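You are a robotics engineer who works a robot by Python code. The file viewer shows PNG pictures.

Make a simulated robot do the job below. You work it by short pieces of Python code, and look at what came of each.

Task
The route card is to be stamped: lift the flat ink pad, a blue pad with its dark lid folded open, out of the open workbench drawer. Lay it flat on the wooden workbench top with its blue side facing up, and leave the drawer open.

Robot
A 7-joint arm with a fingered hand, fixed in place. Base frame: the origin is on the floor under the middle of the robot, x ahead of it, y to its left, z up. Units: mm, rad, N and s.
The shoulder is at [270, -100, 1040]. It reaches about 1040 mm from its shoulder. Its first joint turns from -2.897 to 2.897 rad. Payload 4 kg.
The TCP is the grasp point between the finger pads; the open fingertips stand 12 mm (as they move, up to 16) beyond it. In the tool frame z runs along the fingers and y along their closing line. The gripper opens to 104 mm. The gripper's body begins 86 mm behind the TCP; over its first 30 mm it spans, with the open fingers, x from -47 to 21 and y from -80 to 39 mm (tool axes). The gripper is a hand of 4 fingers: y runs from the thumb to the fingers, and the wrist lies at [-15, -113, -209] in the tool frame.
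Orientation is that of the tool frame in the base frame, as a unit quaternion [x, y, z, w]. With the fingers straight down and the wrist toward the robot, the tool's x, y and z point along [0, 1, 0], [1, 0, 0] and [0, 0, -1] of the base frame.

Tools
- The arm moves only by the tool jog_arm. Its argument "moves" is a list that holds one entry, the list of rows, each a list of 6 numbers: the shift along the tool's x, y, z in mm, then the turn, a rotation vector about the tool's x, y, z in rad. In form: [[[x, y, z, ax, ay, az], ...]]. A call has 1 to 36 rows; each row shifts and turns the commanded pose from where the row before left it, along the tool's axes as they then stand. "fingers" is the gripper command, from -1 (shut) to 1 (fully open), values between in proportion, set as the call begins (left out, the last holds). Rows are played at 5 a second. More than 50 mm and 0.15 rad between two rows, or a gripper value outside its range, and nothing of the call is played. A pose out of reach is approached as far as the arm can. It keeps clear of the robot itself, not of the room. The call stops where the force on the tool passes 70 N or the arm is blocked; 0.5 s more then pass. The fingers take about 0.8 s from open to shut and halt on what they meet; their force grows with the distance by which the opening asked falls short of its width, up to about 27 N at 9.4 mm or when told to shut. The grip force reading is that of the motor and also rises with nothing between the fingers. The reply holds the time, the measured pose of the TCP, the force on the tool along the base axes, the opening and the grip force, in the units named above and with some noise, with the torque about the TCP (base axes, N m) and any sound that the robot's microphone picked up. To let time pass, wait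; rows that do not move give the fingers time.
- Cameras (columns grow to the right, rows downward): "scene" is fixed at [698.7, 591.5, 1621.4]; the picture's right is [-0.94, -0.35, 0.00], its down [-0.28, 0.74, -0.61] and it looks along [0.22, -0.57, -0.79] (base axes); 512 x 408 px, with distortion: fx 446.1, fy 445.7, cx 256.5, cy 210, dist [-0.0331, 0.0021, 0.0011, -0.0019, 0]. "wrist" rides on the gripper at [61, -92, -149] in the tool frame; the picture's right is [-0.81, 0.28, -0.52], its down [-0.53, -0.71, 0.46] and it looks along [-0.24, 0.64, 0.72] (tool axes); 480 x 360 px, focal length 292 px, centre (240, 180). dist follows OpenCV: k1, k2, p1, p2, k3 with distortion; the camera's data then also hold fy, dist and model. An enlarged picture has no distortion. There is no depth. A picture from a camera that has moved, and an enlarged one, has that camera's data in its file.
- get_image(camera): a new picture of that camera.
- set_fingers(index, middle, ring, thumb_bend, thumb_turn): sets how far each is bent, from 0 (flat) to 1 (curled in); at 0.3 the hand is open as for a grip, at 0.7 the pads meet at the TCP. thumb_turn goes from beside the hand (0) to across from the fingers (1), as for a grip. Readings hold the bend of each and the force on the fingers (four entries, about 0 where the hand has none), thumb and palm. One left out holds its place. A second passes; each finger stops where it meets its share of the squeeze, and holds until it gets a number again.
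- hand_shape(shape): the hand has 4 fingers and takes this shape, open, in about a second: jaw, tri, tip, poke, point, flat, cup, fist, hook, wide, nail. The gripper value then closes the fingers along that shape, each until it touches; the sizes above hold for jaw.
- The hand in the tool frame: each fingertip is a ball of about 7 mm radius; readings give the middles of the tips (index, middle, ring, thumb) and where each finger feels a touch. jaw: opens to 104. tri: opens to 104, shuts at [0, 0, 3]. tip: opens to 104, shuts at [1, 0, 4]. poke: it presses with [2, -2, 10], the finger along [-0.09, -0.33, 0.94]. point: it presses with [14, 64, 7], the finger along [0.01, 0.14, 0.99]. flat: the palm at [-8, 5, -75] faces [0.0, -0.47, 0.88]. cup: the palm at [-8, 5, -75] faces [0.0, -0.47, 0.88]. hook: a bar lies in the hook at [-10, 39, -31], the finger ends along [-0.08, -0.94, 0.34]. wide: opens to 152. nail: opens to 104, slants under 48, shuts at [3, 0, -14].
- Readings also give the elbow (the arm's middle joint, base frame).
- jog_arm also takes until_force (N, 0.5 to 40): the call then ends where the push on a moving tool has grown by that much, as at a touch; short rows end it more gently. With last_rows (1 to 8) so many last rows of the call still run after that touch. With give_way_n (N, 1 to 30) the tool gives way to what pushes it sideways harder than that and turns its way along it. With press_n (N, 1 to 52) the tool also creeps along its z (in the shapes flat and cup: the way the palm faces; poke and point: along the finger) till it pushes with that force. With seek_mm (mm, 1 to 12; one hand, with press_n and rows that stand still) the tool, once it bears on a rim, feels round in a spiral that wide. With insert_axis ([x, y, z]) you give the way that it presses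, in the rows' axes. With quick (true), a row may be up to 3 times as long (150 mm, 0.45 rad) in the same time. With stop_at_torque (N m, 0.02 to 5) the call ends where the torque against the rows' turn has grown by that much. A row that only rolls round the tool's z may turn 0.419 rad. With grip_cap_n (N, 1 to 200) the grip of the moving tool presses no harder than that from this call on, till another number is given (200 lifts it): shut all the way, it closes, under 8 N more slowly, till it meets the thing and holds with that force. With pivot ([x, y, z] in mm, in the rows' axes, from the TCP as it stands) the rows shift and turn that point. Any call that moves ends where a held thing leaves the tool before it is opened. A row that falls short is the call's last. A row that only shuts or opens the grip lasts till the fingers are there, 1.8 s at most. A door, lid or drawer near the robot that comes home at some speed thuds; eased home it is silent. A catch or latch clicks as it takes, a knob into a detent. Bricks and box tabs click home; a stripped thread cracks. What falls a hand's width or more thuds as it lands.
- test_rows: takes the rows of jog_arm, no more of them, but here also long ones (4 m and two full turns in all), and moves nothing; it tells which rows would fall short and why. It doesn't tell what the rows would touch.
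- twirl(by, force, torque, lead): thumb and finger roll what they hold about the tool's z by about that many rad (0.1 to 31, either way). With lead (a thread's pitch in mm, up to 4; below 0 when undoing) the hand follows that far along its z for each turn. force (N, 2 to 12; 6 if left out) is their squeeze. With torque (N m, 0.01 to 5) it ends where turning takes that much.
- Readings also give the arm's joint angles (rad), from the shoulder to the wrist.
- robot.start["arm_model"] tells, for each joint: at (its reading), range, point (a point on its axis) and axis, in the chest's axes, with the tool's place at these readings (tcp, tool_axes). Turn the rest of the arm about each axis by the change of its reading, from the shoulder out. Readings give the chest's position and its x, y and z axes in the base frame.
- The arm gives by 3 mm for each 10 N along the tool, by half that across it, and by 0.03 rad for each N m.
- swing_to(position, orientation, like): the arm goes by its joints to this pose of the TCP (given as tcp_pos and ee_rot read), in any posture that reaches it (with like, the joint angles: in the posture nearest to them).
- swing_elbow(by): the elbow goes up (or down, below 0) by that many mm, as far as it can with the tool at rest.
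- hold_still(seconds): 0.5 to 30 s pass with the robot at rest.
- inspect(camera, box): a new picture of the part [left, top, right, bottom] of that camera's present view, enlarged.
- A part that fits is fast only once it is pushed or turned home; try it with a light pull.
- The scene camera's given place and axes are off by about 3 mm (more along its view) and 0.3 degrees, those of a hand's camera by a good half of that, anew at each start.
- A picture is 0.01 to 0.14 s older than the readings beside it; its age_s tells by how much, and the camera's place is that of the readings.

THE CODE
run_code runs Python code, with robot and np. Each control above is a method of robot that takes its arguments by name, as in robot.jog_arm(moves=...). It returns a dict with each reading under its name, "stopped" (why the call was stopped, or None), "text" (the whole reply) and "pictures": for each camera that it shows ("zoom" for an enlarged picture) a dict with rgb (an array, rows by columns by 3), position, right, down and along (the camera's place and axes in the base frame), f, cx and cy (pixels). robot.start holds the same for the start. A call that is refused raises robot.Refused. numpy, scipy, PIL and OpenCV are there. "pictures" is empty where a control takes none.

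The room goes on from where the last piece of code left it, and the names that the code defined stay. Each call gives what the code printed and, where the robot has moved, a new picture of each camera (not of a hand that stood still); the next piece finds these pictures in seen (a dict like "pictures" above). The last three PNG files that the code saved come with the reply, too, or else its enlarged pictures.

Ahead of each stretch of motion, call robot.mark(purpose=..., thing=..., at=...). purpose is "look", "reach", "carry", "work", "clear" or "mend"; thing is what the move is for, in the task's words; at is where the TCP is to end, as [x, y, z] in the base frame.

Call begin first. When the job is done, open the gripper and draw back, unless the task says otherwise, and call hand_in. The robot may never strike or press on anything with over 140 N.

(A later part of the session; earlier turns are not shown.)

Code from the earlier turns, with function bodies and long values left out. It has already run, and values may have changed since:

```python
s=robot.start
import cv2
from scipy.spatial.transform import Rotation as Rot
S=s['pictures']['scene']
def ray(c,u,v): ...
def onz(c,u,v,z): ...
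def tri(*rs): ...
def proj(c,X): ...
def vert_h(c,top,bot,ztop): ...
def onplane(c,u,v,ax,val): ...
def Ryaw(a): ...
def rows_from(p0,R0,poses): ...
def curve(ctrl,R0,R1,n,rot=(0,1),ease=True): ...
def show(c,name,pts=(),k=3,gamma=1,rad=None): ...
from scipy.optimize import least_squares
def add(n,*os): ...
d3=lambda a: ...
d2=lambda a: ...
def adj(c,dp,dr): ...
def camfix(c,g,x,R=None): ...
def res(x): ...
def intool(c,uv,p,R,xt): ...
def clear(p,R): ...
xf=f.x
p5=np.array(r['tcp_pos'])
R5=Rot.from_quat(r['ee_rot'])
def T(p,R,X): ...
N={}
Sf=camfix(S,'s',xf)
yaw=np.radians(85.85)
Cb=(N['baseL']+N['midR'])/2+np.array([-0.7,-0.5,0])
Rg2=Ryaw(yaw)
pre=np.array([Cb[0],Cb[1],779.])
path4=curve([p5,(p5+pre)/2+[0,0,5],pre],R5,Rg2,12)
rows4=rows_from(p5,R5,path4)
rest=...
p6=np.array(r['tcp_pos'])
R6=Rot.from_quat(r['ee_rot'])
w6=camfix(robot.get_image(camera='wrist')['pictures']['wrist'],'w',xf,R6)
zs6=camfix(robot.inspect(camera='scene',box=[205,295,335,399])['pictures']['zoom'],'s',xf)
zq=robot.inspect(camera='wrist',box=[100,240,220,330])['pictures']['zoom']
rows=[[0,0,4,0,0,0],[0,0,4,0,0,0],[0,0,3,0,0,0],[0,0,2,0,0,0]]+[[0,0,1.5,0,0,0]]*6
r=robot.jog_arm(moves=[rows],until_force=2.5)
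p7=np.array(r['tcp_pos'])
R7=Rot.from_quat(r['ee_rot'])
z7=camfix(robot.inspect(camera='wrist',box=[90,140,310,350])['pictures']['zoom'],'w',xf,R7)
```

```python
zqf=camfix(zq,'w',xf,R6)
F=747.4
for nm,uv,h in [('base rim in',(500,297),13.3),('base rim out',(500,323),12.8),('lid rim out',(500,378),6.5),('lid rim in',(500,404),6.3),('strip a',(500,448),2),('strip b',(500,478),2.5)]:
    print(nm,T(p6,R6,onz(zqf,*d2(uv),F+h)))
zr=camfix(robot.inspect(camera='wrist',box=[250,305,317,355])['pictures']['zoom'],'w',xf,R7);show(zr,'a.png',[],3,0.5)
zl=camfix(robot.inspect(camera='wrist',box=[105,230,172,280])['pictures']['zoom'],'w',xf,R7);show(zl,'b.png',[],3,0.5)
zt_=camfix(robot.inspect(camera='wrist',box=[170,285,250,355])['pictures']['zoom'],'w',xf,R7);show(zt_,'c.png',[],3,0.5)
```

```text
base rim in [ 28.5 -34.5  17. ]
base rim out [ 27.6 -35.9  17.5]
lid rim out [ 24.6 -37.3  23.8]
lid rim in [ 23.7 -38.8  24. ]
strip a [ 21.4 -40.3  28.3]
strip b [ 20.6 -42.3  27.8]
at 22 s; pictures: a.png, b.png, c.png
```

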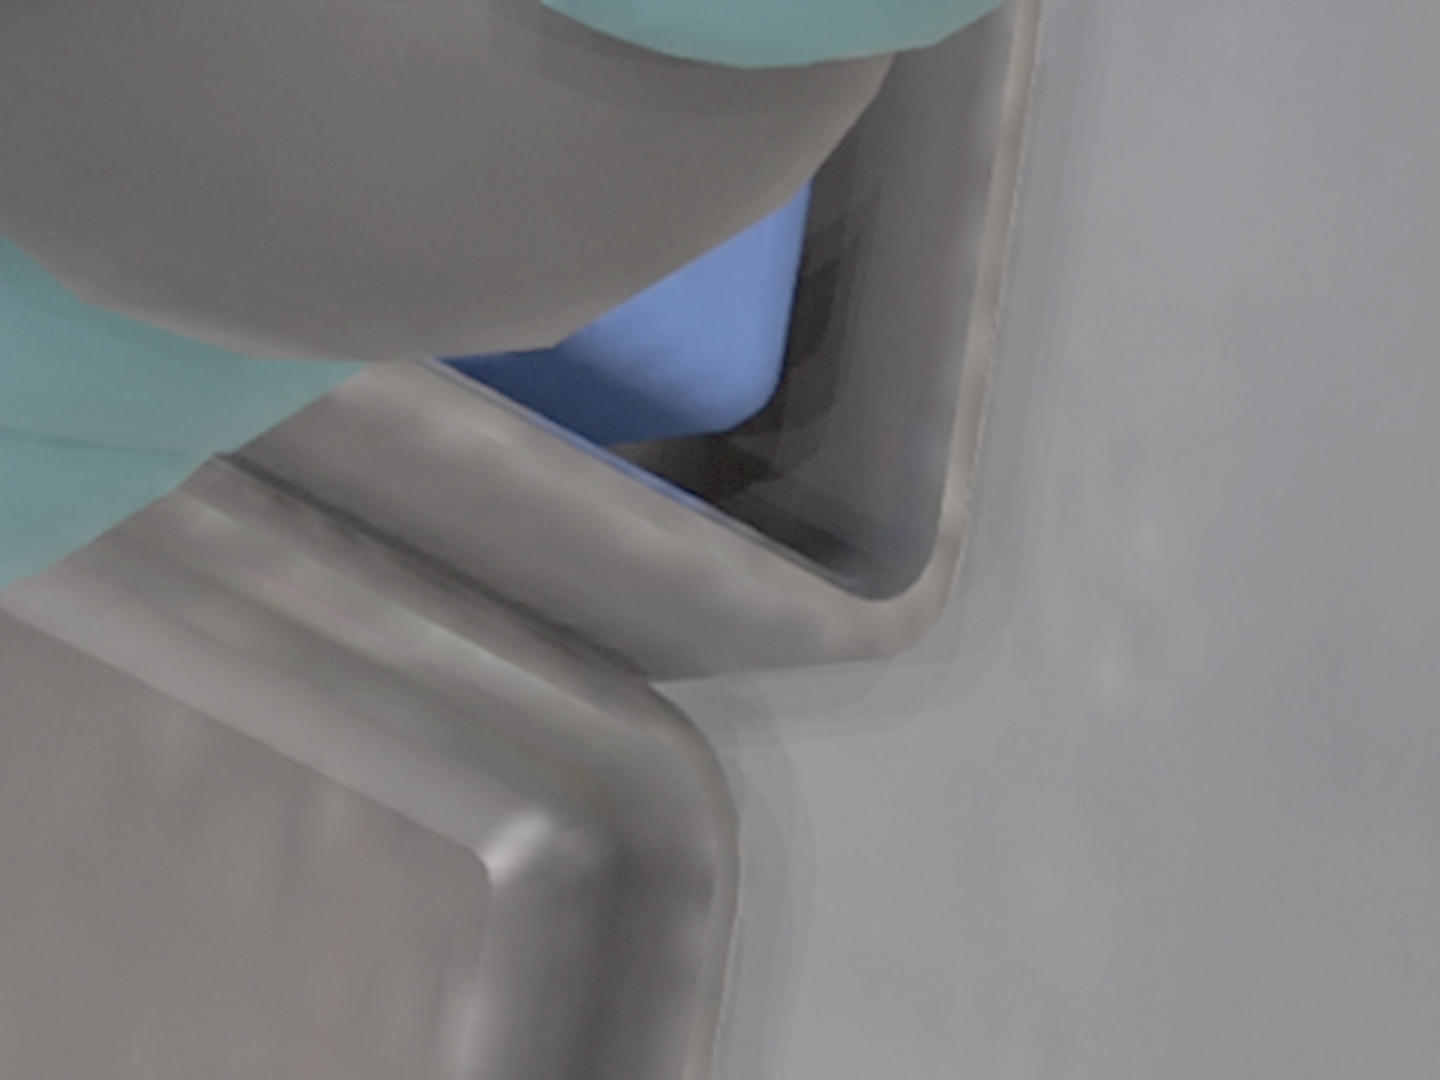

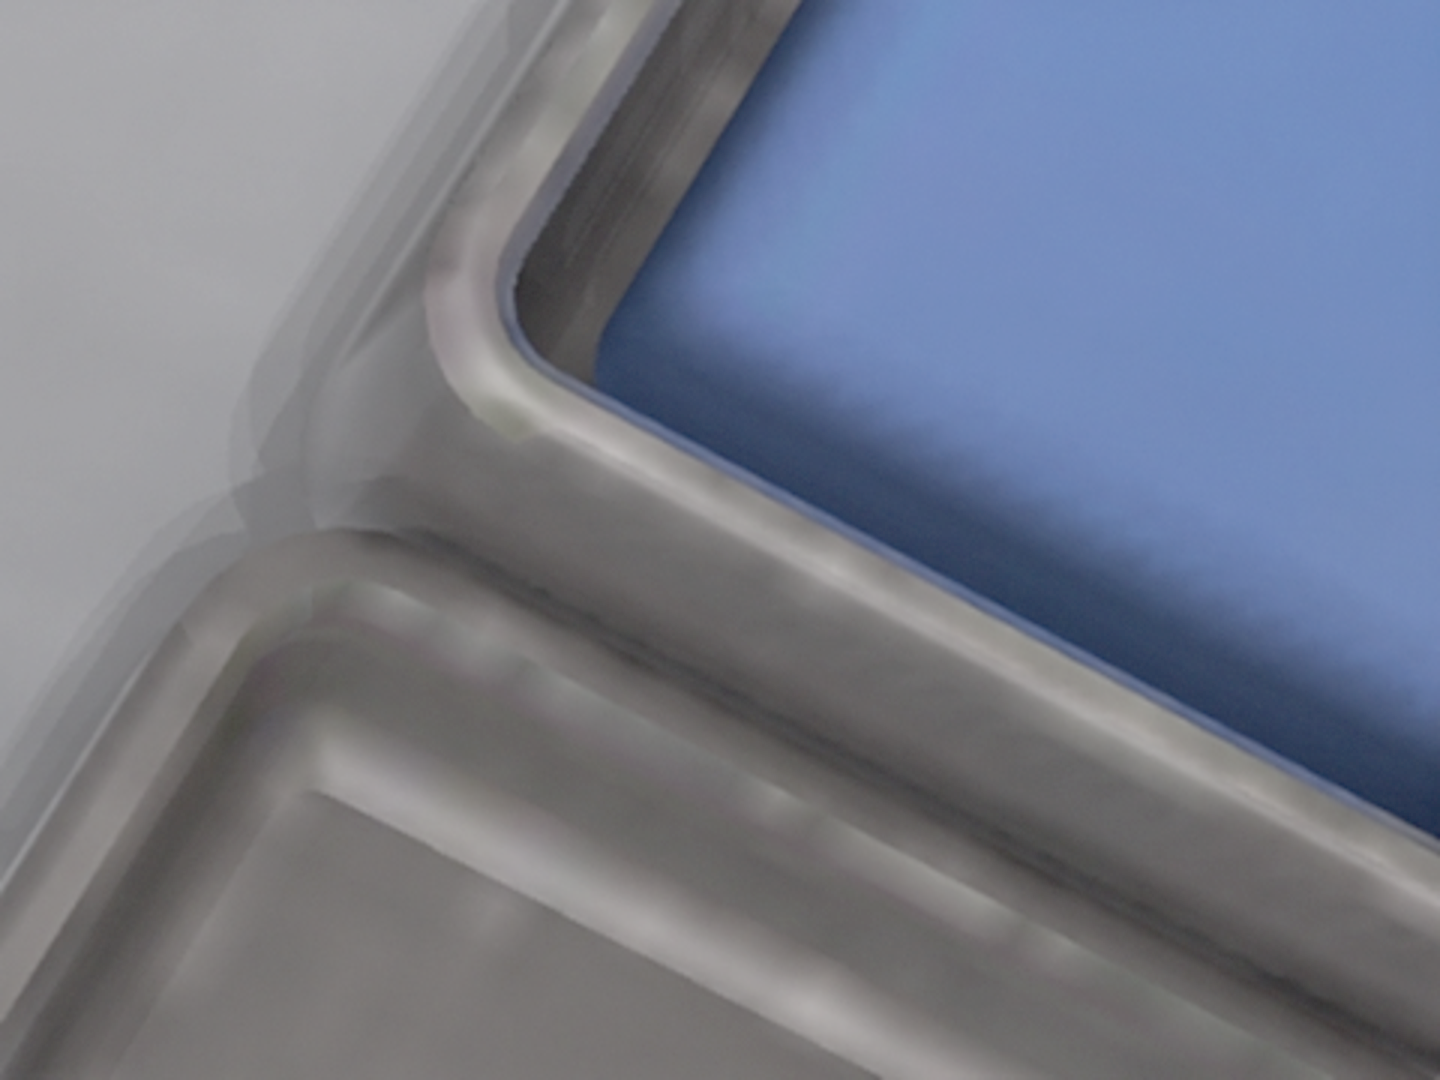

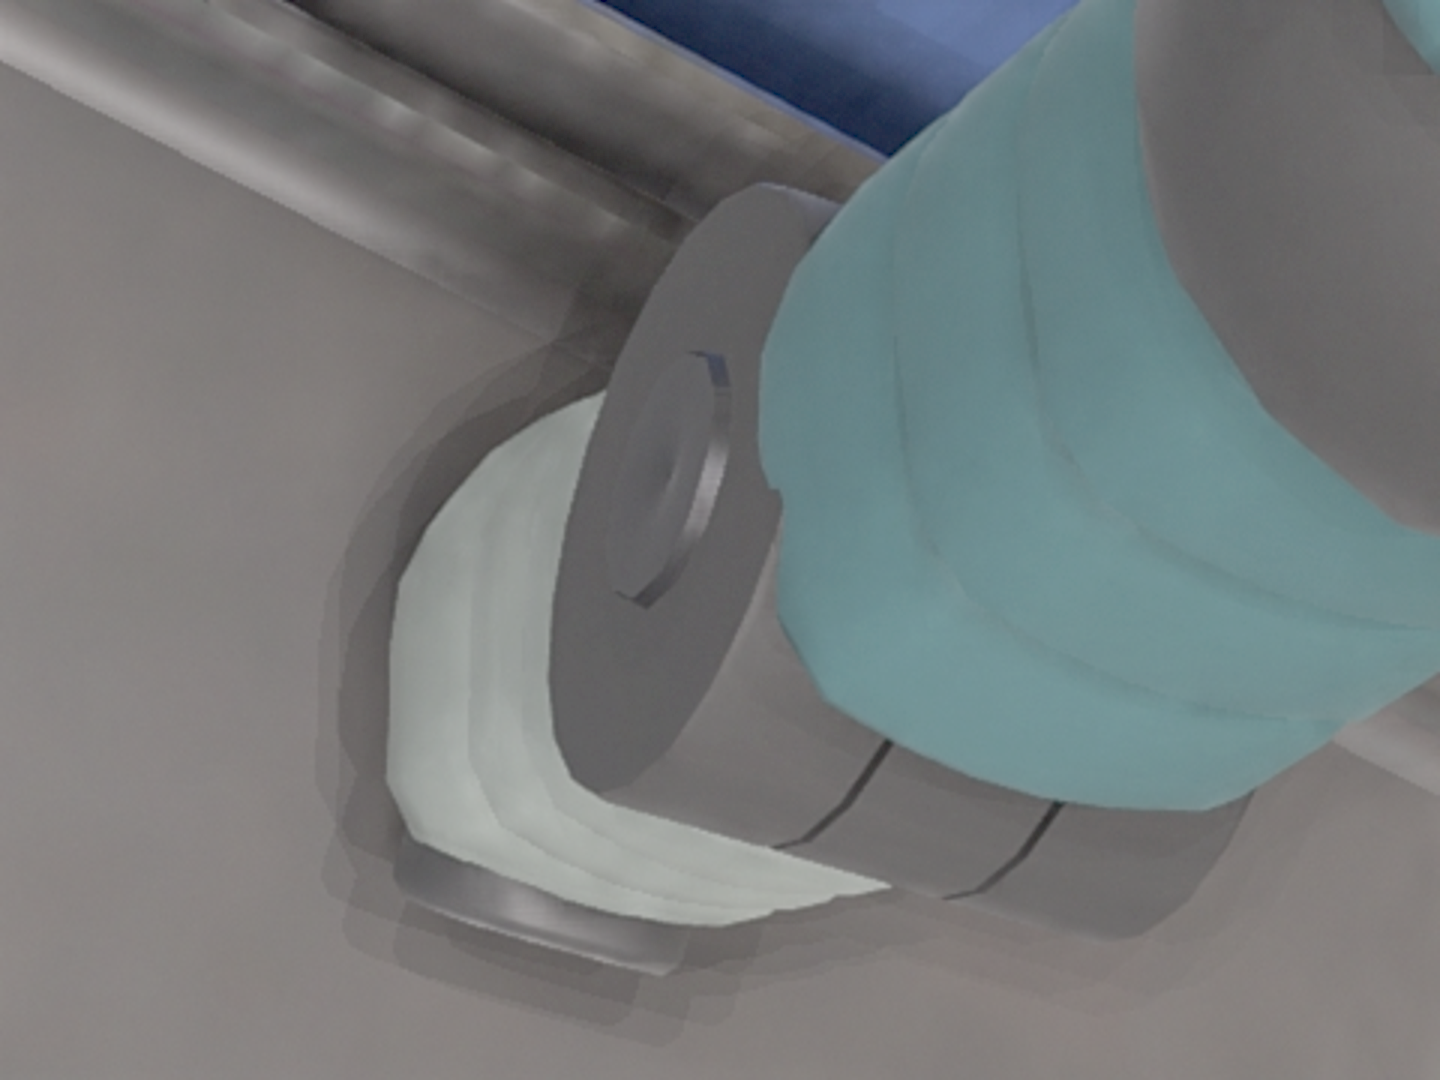

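```python
zb_t=760.7
A=[T(p7,R7,onz(zr,*d3(a),zb_t)) for a in [(1041,30),(1005,270),(968,520)]];print(A)
for h in (3,4,5,6,7):
    print(h,[T(p7,R7,onz(zr,*d3(a),F+h)) for a in [(738,920),(714,1075)]],'rim out/in',[T(p7,R7,onz(zr,*d3(a),F+h)) for a in [(400,555),(400,625)]],'left',[T(p7,R7,onz(zl,*d3(a),F+h)) for a in [(900,810),(900,870),(100,735)]])
print('base hinge edge',[T(p7,R7,onz(zr,*d3(a),zb_t)) for a in [(600,452),(600,505)]],[T(p7,R7,onz(zl,*d3(a),zb_t)) for a in [(900,548),(900,630),(520,75)]])
print('plate edge',[T(p7,R7,onz(zr,*d3(a),F+2.5)) for a in [(300,762),(483,1000)]],[T(p7,R7,onz(zl,*d3(a),F+2.5)) for a in [(700,985),(200,940)]])
print('outer wall',[T(p7,R7,onz(z7,*d3(a),zb_t)) for a in [(700,105),(1000,298)]])
```

```text
[array([-54.2, -16.7,  -0. ]), array([-54.2, -23.6,  -0. ]), array([-54.2, -30.5,  -0.1])]
3 [array([-56.4, -39.6,  10.2]), array([-56.4, -43.6,  10.2])] rim out/in [array([-42.9, -35.1,  10.2]), array([-43.4, -36.8,  10.2])] left [array([ 40.2, -35.4,   9.9]), array([ 39.5, -36.7,   9.9]), array([ 57.6, -42.4,   9.8])]
4 [array([-55.6, -39.9,   9.2]), array([-55.7, -43.9,   9.2])] rim out/in [array([-42.3, -35.4,   9.2]), array([-42.7, -37.1,   9.2])] left [array([ 40.3, -35.8,   8.9]), array([ 39.6, -37.1,   8.9]), array([ 57.6, -42.7,   8.8])]
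5 [array([-54.9, -40.3,   8.2]), array([-54.9, -44.2,   8.2])] rim out/in [array([-41.6, -35.7,   8.2]), array([-42.1, -37.4,   8.2])] left [array([ 40.5, -36.1,   7.9]), array([ 39.8, -37.4,   7.9]), array([ 57.7, -43. ,   7.8])]
6 [array([-54.1, -40.6,   7.2]), array([-54.2, -44.5,   7.2])] rim out/in [array([-41. , -36.1,   7.2]), array([-41.4, -37.7,   7.2])] left [array([ 40.6, -36.4,   6.9]), array([ 39.9, -37.7,   6.9]), array([ 57.7, -43.3,   6.8])]
7 [array([-53.4, -40.9,   6.2]), array([-53.5, -44.7,   6.2])] rim out/in [array([-40.3, -36.4,   6.2]), array([-40.7, -38.1,   6.2])] left [array([ 40.7, -36.8,   5.9]), array([ 40.1, -38. ,   5.9]), array([ 57.7, -43.6,   5.8])]
base hinge edge [array([-41.7, -33.7,  -0.1]), array([-42. , -34.9,  -0.1])] [array([ 44.6, -33.5,  -0.4]), array([ 43.6, -35.2,  -0.4]), array([ 57.9, -27.9,  -0.5])]
plate edge [array([-41.4, -41.1,  10.7]), array([-48.8, -44.4,  10.7])] [array([ 42.4, -41.1,  10.3]), array([ 53.1, -45.3,  10.3])]
outer wall [array([46.3, 37.5, -0.3]), array([-2.3, 38.2, -0.1])]
at 22 s; pictures: none, as the robot has not moved
```

```python
robot.mark(purpose='mend',thing='ink pad',at=[809,316,761.5])
r=robot.jog_arm(moves=[[[0,0.8,-1.0,0,0.05,0]]+[[0]*6]*6],fingers=-1,grip_cap_n=10);print(r['text'])
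p8=np.array(r['tcp_pos']);R8=Rot.from_quat(r['ee_rot'])
print([p8+R8.apply(t) for t in r['fingertips']])
z8=camfix(robot.inspect(camera='wrist',box=[90,140,310,350])['pictures']['zoom'],'w',xf,R8);show(z8,'a.png',[],3,0.55)
zs8=camfix(robot.inspect(camera='scene',box=[205,295,335,399])['pictures']['zoom'],'s',xf);show(zs8,'b.png',[],2,0.6)
```

```text
t: 23.7
tcp_pos: [808.9, 316.7, 764.3]
ee_rot: [0.038, 0.999, -0.004, -0.023]
force: [0.1, 0.8, 2.2]
mean force: [0.11, 0.02, 1.16]
wrist_torque: [-0.26, 0.06, -0.03]
gripper_width: 69.3
gripper_force: 5.0
shape: wide
bend: [0.44, 0.44, 0.44, 0.43, 0.99]
finger forces: [3.3, 1.2, 0.6, 0.0, 6.0, 0.0]
fingertips: [[5.9, 41.3, 3.5], [-11.1, 41.3, 3.6], [-27.8, 40.8, 0.3], [-0.4, -42.9, 3.0]]
touch: [[5.1, 35.7, 3.9], [-11.0, 35.1, 3.8], [-28.8, 35.2, 0.0], [0.3, -39.8, 7.6]]
joint angles: [-0.274, 0.998, 0.351, 1.524, -2.457, -0.447, 1.494]
elbow: [629.1, 15.1, 1238.2]
joints allow a turn about the tool's z of: [3.665, -1.92]
chest position: [271.8, 0.0, 1039.6]
chest axes: [[1.0, 0.0, -0.0019], [0.0, 1.0, 0.0], [0.0019, 0.0, 1.0]]
[array([806. , 358.3, 760.7]), array([822.9, 357. , 759.8]), array([839.7, 355.3, 762.3]), array([805.9, 273.9, 761.7])]
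at 24 s; pictures: scene, wrist, a.png, b.png
```

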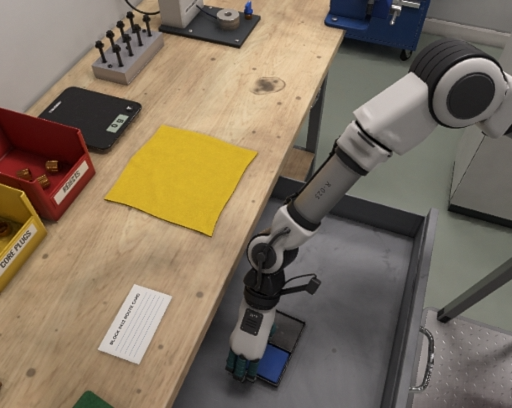

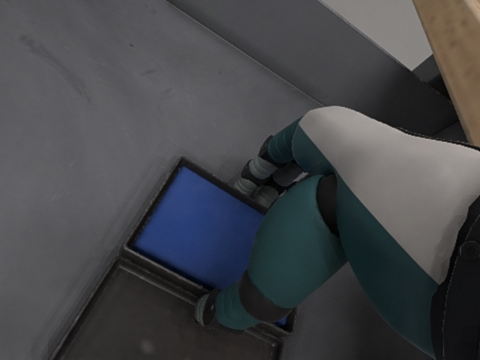

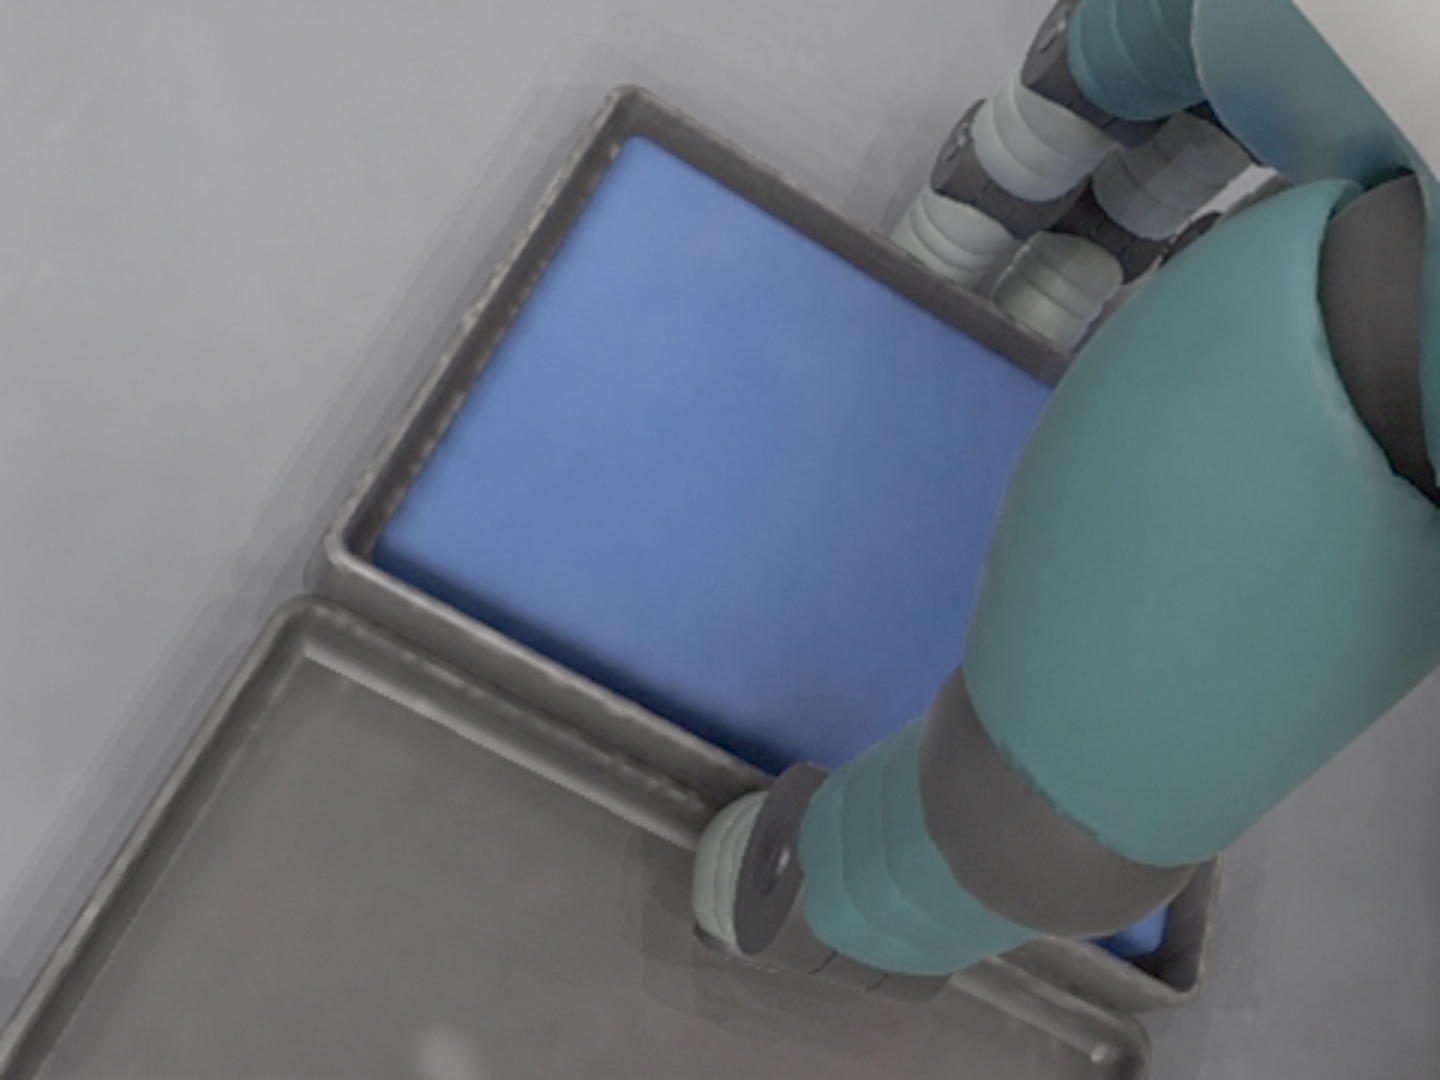

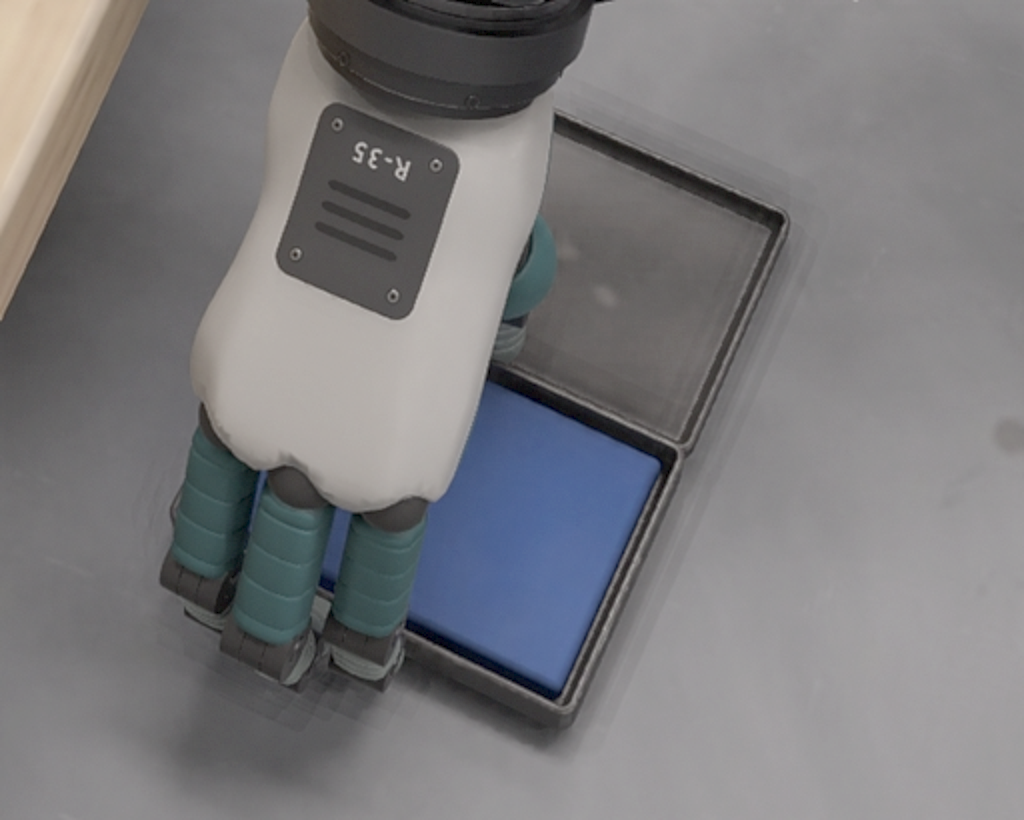

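```python
robot.mark(purpose='carry',thing='ink pad',at=[809,316,775])
up=R8.inv().apply([0,0,1.])
rows=[[0]*6]+[[*map(float,up*d),0,0,0] for d in (2,3,4,3)]+[[0]*6]*3
r=robot.jog_arm(moves=[rows]);print(r['text'])
p9=np.array(r['tcp_pos']);R9=Rot.from_quat(r['ee_rot'])
z9=camfix(robot.inspect(camera='wrist',box=[90,140,310,350])['pictures']['zoom'],'w',xf,R9);show(z9,'a.png',[],3,0.55)
zs9=camfix(robot.inspect(camera='scene',box=[205,295,335,399])['pictures']['zoom'],'s',xf);show(zs9,'b.png',[],2,0.6)
```

```text
t: 25.4
tcp_pos: [809.6, 317.3, 773.9]
ee_rot: [0.038, 0.999, 0.0, -0.023]
force: [-1.1, 0.1, -0.7]
mean force: [-0.04, 0.09, -1.0]
wrist_torque: [0.04, 0.0, -0.01]
gripper_width: 67.3
gripper_force: 9.7
shape: wide
bend: [0.45, 0.44, 0.45, 0.44, 0.99]
finger forces: [5.9, 2.3, 1.0, 0.1, 9.5, 0.0]
fingertips: [[5.7, 40.3, 3.8], [-11.1, 41.3, 3.6], [-28.0, 40.0, -0.1], [0.4, -41.6, 3.0]]
touch: [[6.4, 35.5, 3.8], [-11.6, 34.2, 3.9], [-28.4, 35.3, 0.9], [-0.2, -38.0, 3.7]]
joint angles: [-0.271, 0.979, 0.354, 1.534, -2.447, -0.456, 1.491]
elbow: [626.6, 12.8, 1246.9]
joints allow a turn about the tool's z of: [3.84, -1.92]
chest position: [271.9, 0.0, 1039.6]
chest axes: [[1.0, 0.0, -0.002], [0.0, 1.0, 0.0], [0.002, 0.0, 1.0]]
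at 25 s; pictures: scene, wrist, a.png, b.png
```

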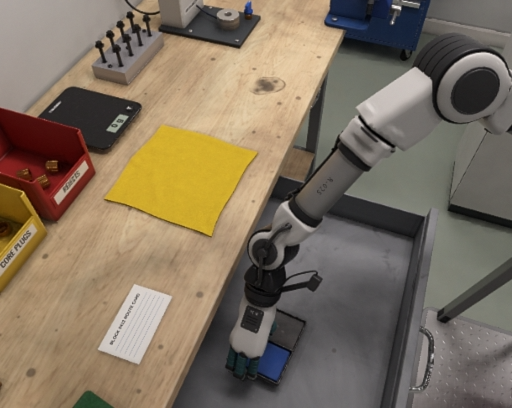

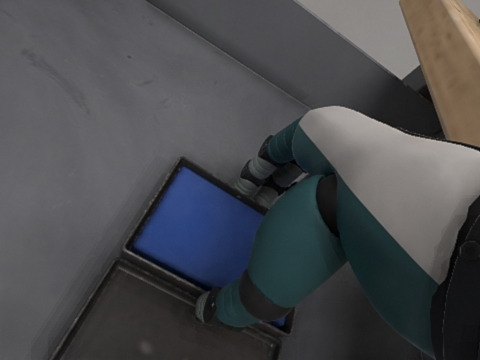

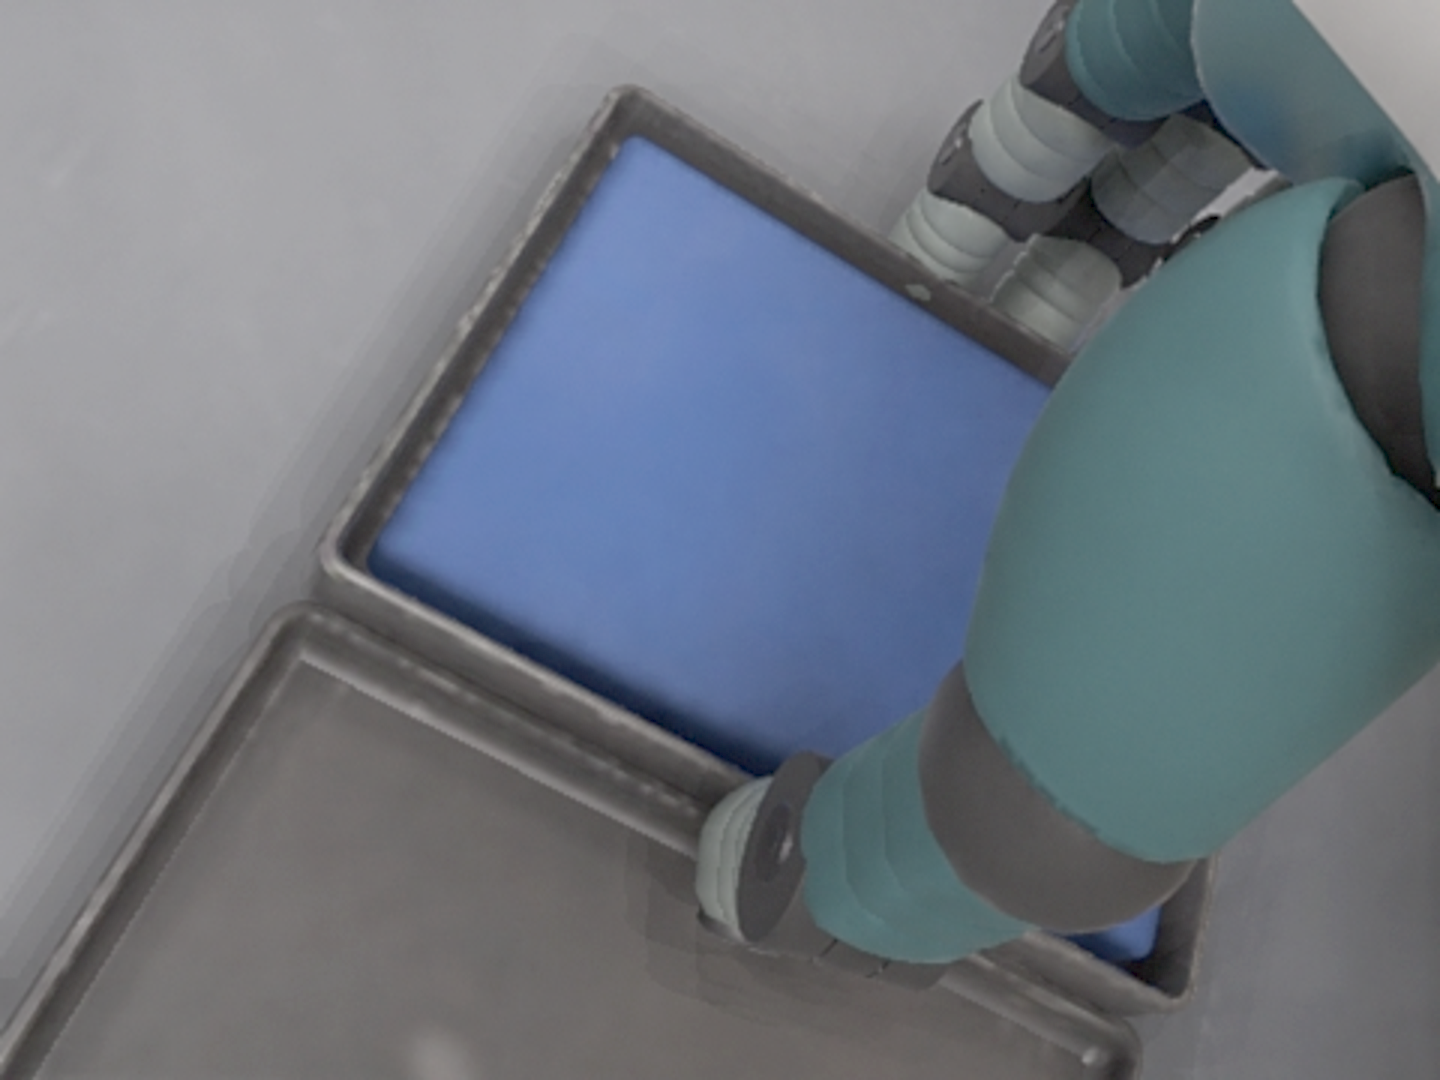

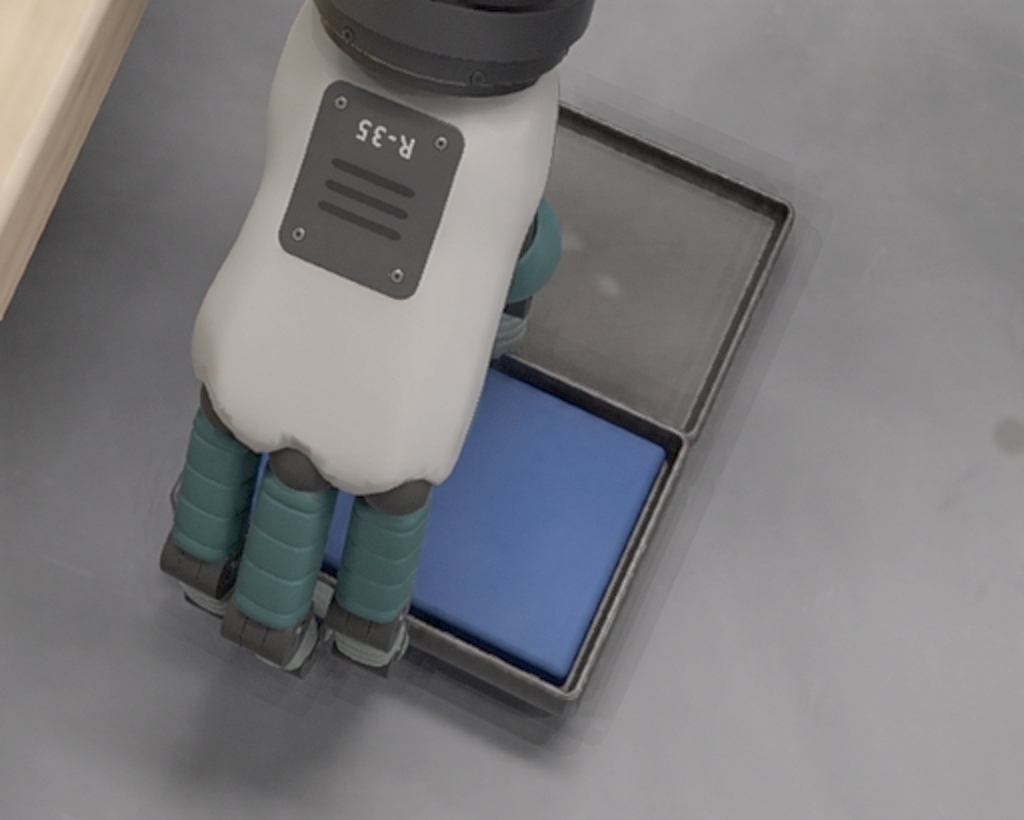

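```python
def snap(): return robot.inspect(camera='wrist',box=[90,140,310,350])['pictures']['zoom']
def shift(a,b,boxes=((190,15,260,80),(85,160,150,230),(365,300,420,355),(10,280,70,355))):
    out=[]
    for x0,y0,x1,y1 in boxes:
        A=cv2.cvtColor(a['rgb'],cv2.COLOR_RGB2GRAY).astype(np.float32)[y0:y1,x0:x1];B=cv2.cvtColor(b['rgb'],cv2.COLOR_RGB2GRAY).astype(np.float32)[y0:y1,x0:x1]
        try: out.append(np.round(cv2.findTransformECC(A,B,np.eye(2,3,dtype=np.float32),cv2.MOTION_TRANSLATION)[1][:,2],2).tolist())
        except Exception as e: out.append(None)
    return out
a0=snap()
r=robot.hold_still(seconds=2);print(r['text'])
a1=snap()
print('px shifts',shift(z8,z9),shift(z9,a0),shift(a0,a1),sep='\n')
show(a1,'a.png',[],3,0.55)
```

```text
t: 27.4
tcp_pos: [809.7, 317.3, 773.9]
ee_rot: [0.038, 0.999, 0.0, -0.023]
force: [0.4, 0.3, -0.5]
mean force: [0.0, -0.04, -0.96]
wrist_torque: [0.0, 0.01, -0.03]
gripper_width: 67.3
gripper_force: 9.8
shape: wide
bend: [0.45, 0.44, 0.45, 0.44, 0.99]
finger forces: [5.9, 2.4, 1.1, 0.0, 9.6, 0.0]
fingertips: [[5.7, 40.3, 3.8], [-11.1, 41.3, 3.6], [-28.0, 40.0, -0.1], [0.4, -41.6, 3.0]]
touch: [[6.1, 34.7, 3.6], [-11.1, 35.0, 4.6], [-26.8, 34.6, 0.5], [0.0, -37.9, 3.5]]
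joint angles: [-0.271, 0.979, 0.354, 1.534, -2.447, -0.456, 1.491]
elbow: [626.6, 12.8, 1246.9]
chest position: [271.9, 0.0, 1039.6]
chest axes: [[1.0, 0.0, -0.002], [0.0, 1.0, 0.0], [0.002, 0.0, 1.0]]
px shifts
[[-0.23999999463558197, 0.10999999940395355], [-1.7200000286102295, 2.569999933242798], [-2.9600000381469727, 1.7200000286102295], [-0.9800000190734863, 1.2200000286102295]]
[[0.009999999776482582, 0.009999999776482582], [-0.009999999776482582, -0.0], [-0.009999999776482582, -0.009999999776482582], [0.019999999552965164, 0.009999999776482582]]
[[-0.029999999329447746, -0.019999999552965164], [0.019999999552965164, 0.019999999552965164], [0.019999999552965164, 0.009999999776482582], [0.0, -0.009999999776482582]]
at 27 s; pictures: scene, wrist, a.png
```

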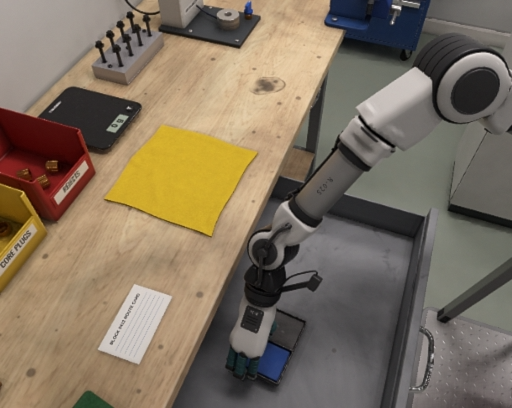

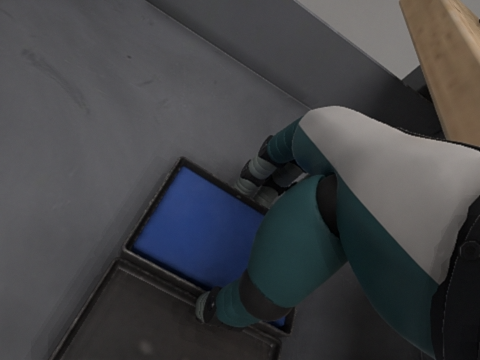

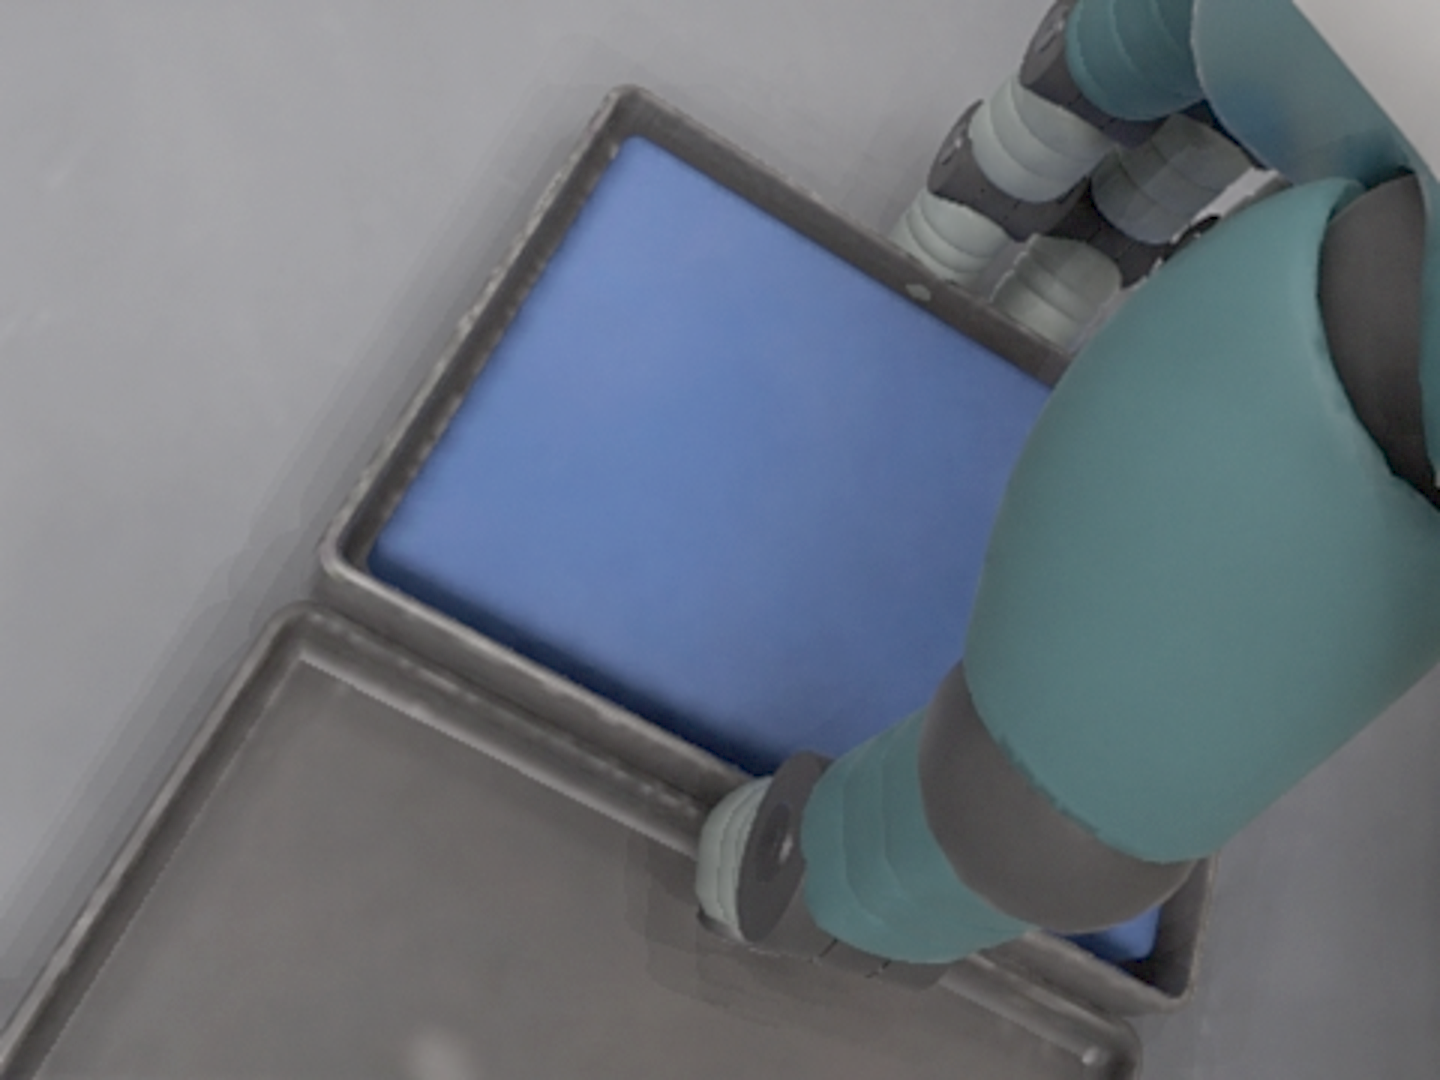

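```python
def match(a,b,uv,h=18,init=(0,0)):
    A=cv2.cvtColor(a['rgb'],cv2.COLOR_RGB2GRAY).astype(np.float32);B=cv2.cvtColor(b['rgb'],cv2.COLOR_RGB2GRAY).astype(np.float32)
    x,y=int(uv[0]),int(uv[1]);y1=min(y+h,A.shape[0]-4)
    Tm=A[y-h:y1,x-h:x+h];M=np.array([[1,0,x-h+init[0]],[0,1,y-h+init[1]]],np.float32)
    cc,M=cv2.findTransformECC(Tm,B,M,cv2.MOTION_TRANSLATION,(3,100,1e-5),None,1)
    return np.array(uv)+M[:,2]-[x-h,y-h],cc
a1f=camfix(a1,'w',xf,R9)
O=[]
for uv,hh,ini,hs in [((632,85),13,(-2,6),14),((350,545),13,(-4,5),10),((1180,985),13,(-4,3),9),((308,650),3,(-2,2),10),((1100,1050),3,(-3,1),7)]:
    m,cc=match(z7,a1,d3(uv),hs,ini);O.append((a1f,onz(z7,*d3(uv),F+hh),m,.4));print(uv,m*3,round(cc,2))
for uv,hh,ini in [((781,208),6,(2,0)),((570,700),13,(0,-4)),((682,447),10,(1,-3))]:
    m,cc=match(zs6,zs9,d2(uv),10,ini);O.append((zs9,onz(zs6,*d2(uv),F+hh),m,.6));print(uv,m*2,round(cc,2))
c0=np.array([808.7,316.,F])
def rs(x): return np.concatenate([(proj(c,c0+x[:3]+Rot.from_rotvec(x[3:]).apply(X-c0))-m)/sg for c,X,m,sg in O])
g=least_squares(rs,np.zeros(6));print(g.cost,g.x[:3],np.degrees(g.x[3:]))
O=O[:5];g2=least_squares(rs,np.zeros(6));print(g2.cost,g2.x[:3],np.degrees(g2.x[3:]))
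```

```text
(632, 85) [625.8 102.1] 0.99
(350, 545) [337.1 559.5] 0.96
(1180, 985) [1167.3  992.4] 0.99
(308, 650) [301.3 658.4] 0.97
(1100, 1050) [1089.4 1054.9] 0.98
(781, 208) [786.4 206.4] 0.99
(570, 700) [569.5 690.9] 0.97
(682, 447) [685.2 440.6] 0.96
10.088241860744978 [ 0.4  1.2 10.2] [ 2.2 -0.  -0.7]
0.3711110191360532 [ 0.4  1.3 10.1] [ 2.2  0.2 -0.7]
at 27 s; pictures: none, as the robot has not moved
```

```python
Rt=Rot.from_euler('z',-85.15,degrees=True)*Rot.from_euler('x',-2.2,degrees=True)*R9
Rp=Rot.from_euler('x',2.2,degrees=True)*Rot.from_euler('z',85.15,degrees=True)
grid=np.array([[a,b,c] for a in np.linspace(-107,36,8) for b in np.linspace(-54.5,54.5,6) for c in (0,13)])
padT=R9.inv().apply(np.array([809.1,317.2,757.6])+Rp.apply(grid)-p9)
def clearpad(p,R):
    Q=p+R.apply(padT);return np.hypot(np.maximum(897-Q[:,0],0),np.maximum(np.maximum(868-Q[:,2],Q[:,2]-901),0)).min()
end=np.array([1045,243.5,930.])
path5=curve([p9,[804,312,850],[800,295,955],[900,258,968],[1040,244,962],end],R9,Rt,21,rot=(0.03,0.8))
rows5=rows_from(p9,R9,path5)
for (q,Q),w in zip(path5,rows5): print(q,round(clearpad(q,Q),1),round(clear(q,Q),1),round(np.linalg.norm(w[:3]),1),round(np.linalg.norm(w[3:]),3))
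print(robot.test_rows(moves=[rows5])['text'])
```

```text
[809.3 317.  777.7] 97.4 55.4 3.9 0.0
[808.5 316.2 789.3] 86.7 55.1 11.6 0.014
[807.3 314.5 808.5] 68.7 49.0 19.3 0.089
[806.1 312.2 831.5] 48.5 41.1 23.2 0.107
[805.5 309.4 854.5] 32.2 33.7 23.2 0.107
[805.9 306.  877.5] 26.7 25.9 23.2 0.107
[808.1 301.6 900.1] 24.3 19.6 23.2 0.107
[813.6 296.1 921.9] 20.1 20.9 23.1 0.107
[824.7 288.9 940.8] 25.6 37.2 23.1 0.107
[842.2 281.  953.5] 36.3 49.7 23.0 0.107
[863.2 273.8 960.1] 42.6 56.0 23.1 0.107
[885.3 267.8 963. ] 45.3 58.7 23.2 0.107
[907.9 262.7 964.1] 46.4 59.6 23.2 0.107
[930.7 258.5 964.4] 46.7 59.7 23.2 0.107
[953.6 254.8 964. ] 46.5 59.2 23.2 0.107
[976.5 251.6 962.5] 45.2 57.6 23.2 0.097
[999.3 248.6 959.4] 42.1 54.5 23.2 0.0
[1021.5  246.   953.3] 36.0 48.3 23.2 0.0
[1037.8  244.2  943.4] 26.1 38.4 19.2 0.0
[1044.1  243.6  933.7] 16.5 28.8 11.5 0.0
[1045.   243.5  930. ] 12.7 25.1 3.9 0.0
would fall short: row 19, 20 (row 19: joint 7 at its end (1 is at the shoulder); short by 18.0 mm and 0.0 rad; another posture of the arm reaches the last pose)
fingertips at the last pose, as now bent (base frame): [[1085.0, 250.0, 924.0], [1086.0, 233.0, 923.0], [1085.0, 216.0, 926.0], [1003.0, 243.0, 928.0]]
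at 27 s; pictures: scene, wrist
```

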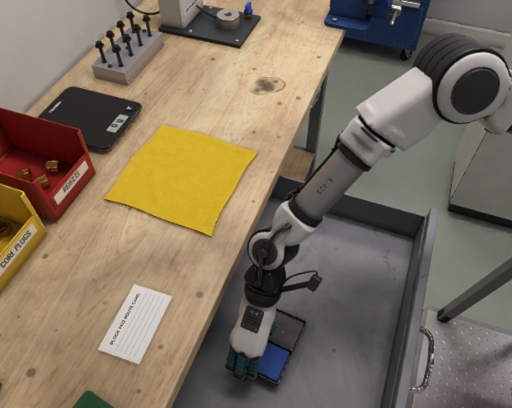

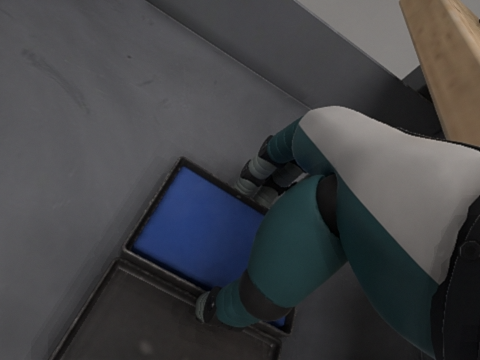

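```python
am=s['arm_model'];at=np.array(am['at']);ap=np.array(am['point']);aa=np.array(am['axis']);rng=np.array(am['range'])
ch=np.array([271.9,0,1039.6]);TA=Rot.from_matrix(np.array(am['tool_axes']).T)
def fk(q):
    R=Rot.identity();t=np.zeros(3)
    for i in range(7):
        Q=Rot.from_rotvec(aa[i]/np.linalg.norm(aa[i])*(q[i]-at[i]));t=t+R.apply(ap[i]-Q.apply(ap[i]));R=R*Q
    return ch+t+R.apply(am['tcp']),R*TA
q9=np.array(r['joint angles']);print(fk(q9)[0],p9)
def sim(path,q):
    off=p9-fk(q)[0];out=[]
    for P_,Q in path:
        q0=q.copy()
        def e(z):
            a,B=fk(z);return np.r_[(a+off-P_),300*(Q.inv()*B).as_rotvec(),(z-q0)*np.array([3,3,3,3,1.5,1.5,1.5])]
        q=least_squares(e,q0,bounds=(rng[:,0],rng[:,1])).x;out.append(q)
    return np.array(out)
ctrlA=[p9,[804,312,850],[800,295,955],[900,258,968],[1040,244,962],end]
cands={}
for rot,n in [((0,0.36),28),((0,0.45),24),((0,0.6),21),((0.3,0.95),21)]: cands[('A',rot)]=curve(ctrlA,R9,Rt,n,rot=rot)
for dy in (0,-20,-40):
    RtB=Rot.from_euler('z',dy,degrees=True)*Rot.from_euler('x',-2.2,degrees=True)*R9
    cands[('B',dy)]=curve([p9,[804,310,850],[798,270,965],[900,60,972],[990,-150,965],[995,-170,930]],R9,RtB,23,rot=(0.1,0.9))
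np.set_printoptions(precision=2,suppress=True)
for k,pth in cands.items():
    rw=rows_from(p9,R9,pth);qs=sim(pth,q9)
    print(k,'maxrot',np.linalg.norm(np.array(rw)[:,3:],axis=1).max().round(3),robot.test_rows(moves=[rw])['text'].split('\n')[0])
    print('  end',qs[-1],'max step',np.abs(np.diff(qs,axis=0)).max(0))
np.set_printoptions(precision=1,suppress=True)
```

```text
[806.9 318.6 777.1] [809.6 317.3 773.9]
('A', (0, 0.36)) maxrot 0.165 would fall short: row 10, 11, 12, 13, 14, 15, 16, 17, 18, 19, 25, 26, 27, 28 (row 10: the arm would meet the robot's body; short by 16.0 mm and 0.157 rad; another posture of the arm reaches the last pose)
  end [-0.92  1.41 -1.57  1.01 -1.57 -1.05  3.  ] max step [0.26 0.15 0.4  0.07 0.29 0.2  0.36]
('A', (0, 0.45)) maxrot 0.157 would fall short: row 21, 22, 23, 24 (row 21: joint 7 at its end (1 is at the shoulder); short by 9.0 mm and 0.0 rad; another posture of the arm reaches the last pose)
  end [-0.92  1.41 -1.57  1.01 -1.57 -1.05  3.  ] max step [0.24 0.23 0.38 0.08 0.29 0.26 0.35]
('A', (0, 0.6)) maxrot 0.138 would fall short: row 19, 20 (row 19: joint 7 at its end (1 is at the shoulder); short by 18.0 mm and 0.0 rad; another posture of the arm reaches the last pose)
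  end [-0.92  1.41 -1.57  1.01 -1.57 -1.05  3.  ] max step [0.19 0.19 0.31 0.09 0.26 0.19 0.3 ]
('A', (0.3, 0.95)) maxrot 0.127 would fall short: row 19, 20 (row 19: joint 7 at its end (1 is at the shoulder); short by 6.0 mm and 0.017 rad; another posture of the arm reaches the last pose)
  end [-0.92  1.41 -1.57  1.01 -1.57 -1.05  3.  ] max step [0.15 0.27 0.49 0.11 0.49 0.26 0.19]
('B', 0) maxrot 0.002 every row is in reach
  end [ 0.27  1.05  0.09  0.82 -2.62 -1.43  1.33] max step [0.04 0.06 0.02 0.1  0.02 0.06 0.04]
('B', -20) maxrot 0.022 every row is in reach
  end [ 0.27  0.93  0.06  1.07 -2.52 -1.15  1.51] max step [0.04 0.06 0.02 0.07 0.01 0.04 0.04]
('B', -40) maxrot 0.044 every row is in reach
  end [ 0.26  0.83  0.03  1.27 -2.45 -0.87  1.71] max step [0.04 0.07 0.02 0.06 0.01 0.03 0.05]
at 27 s; pictures: scene, wrist
```

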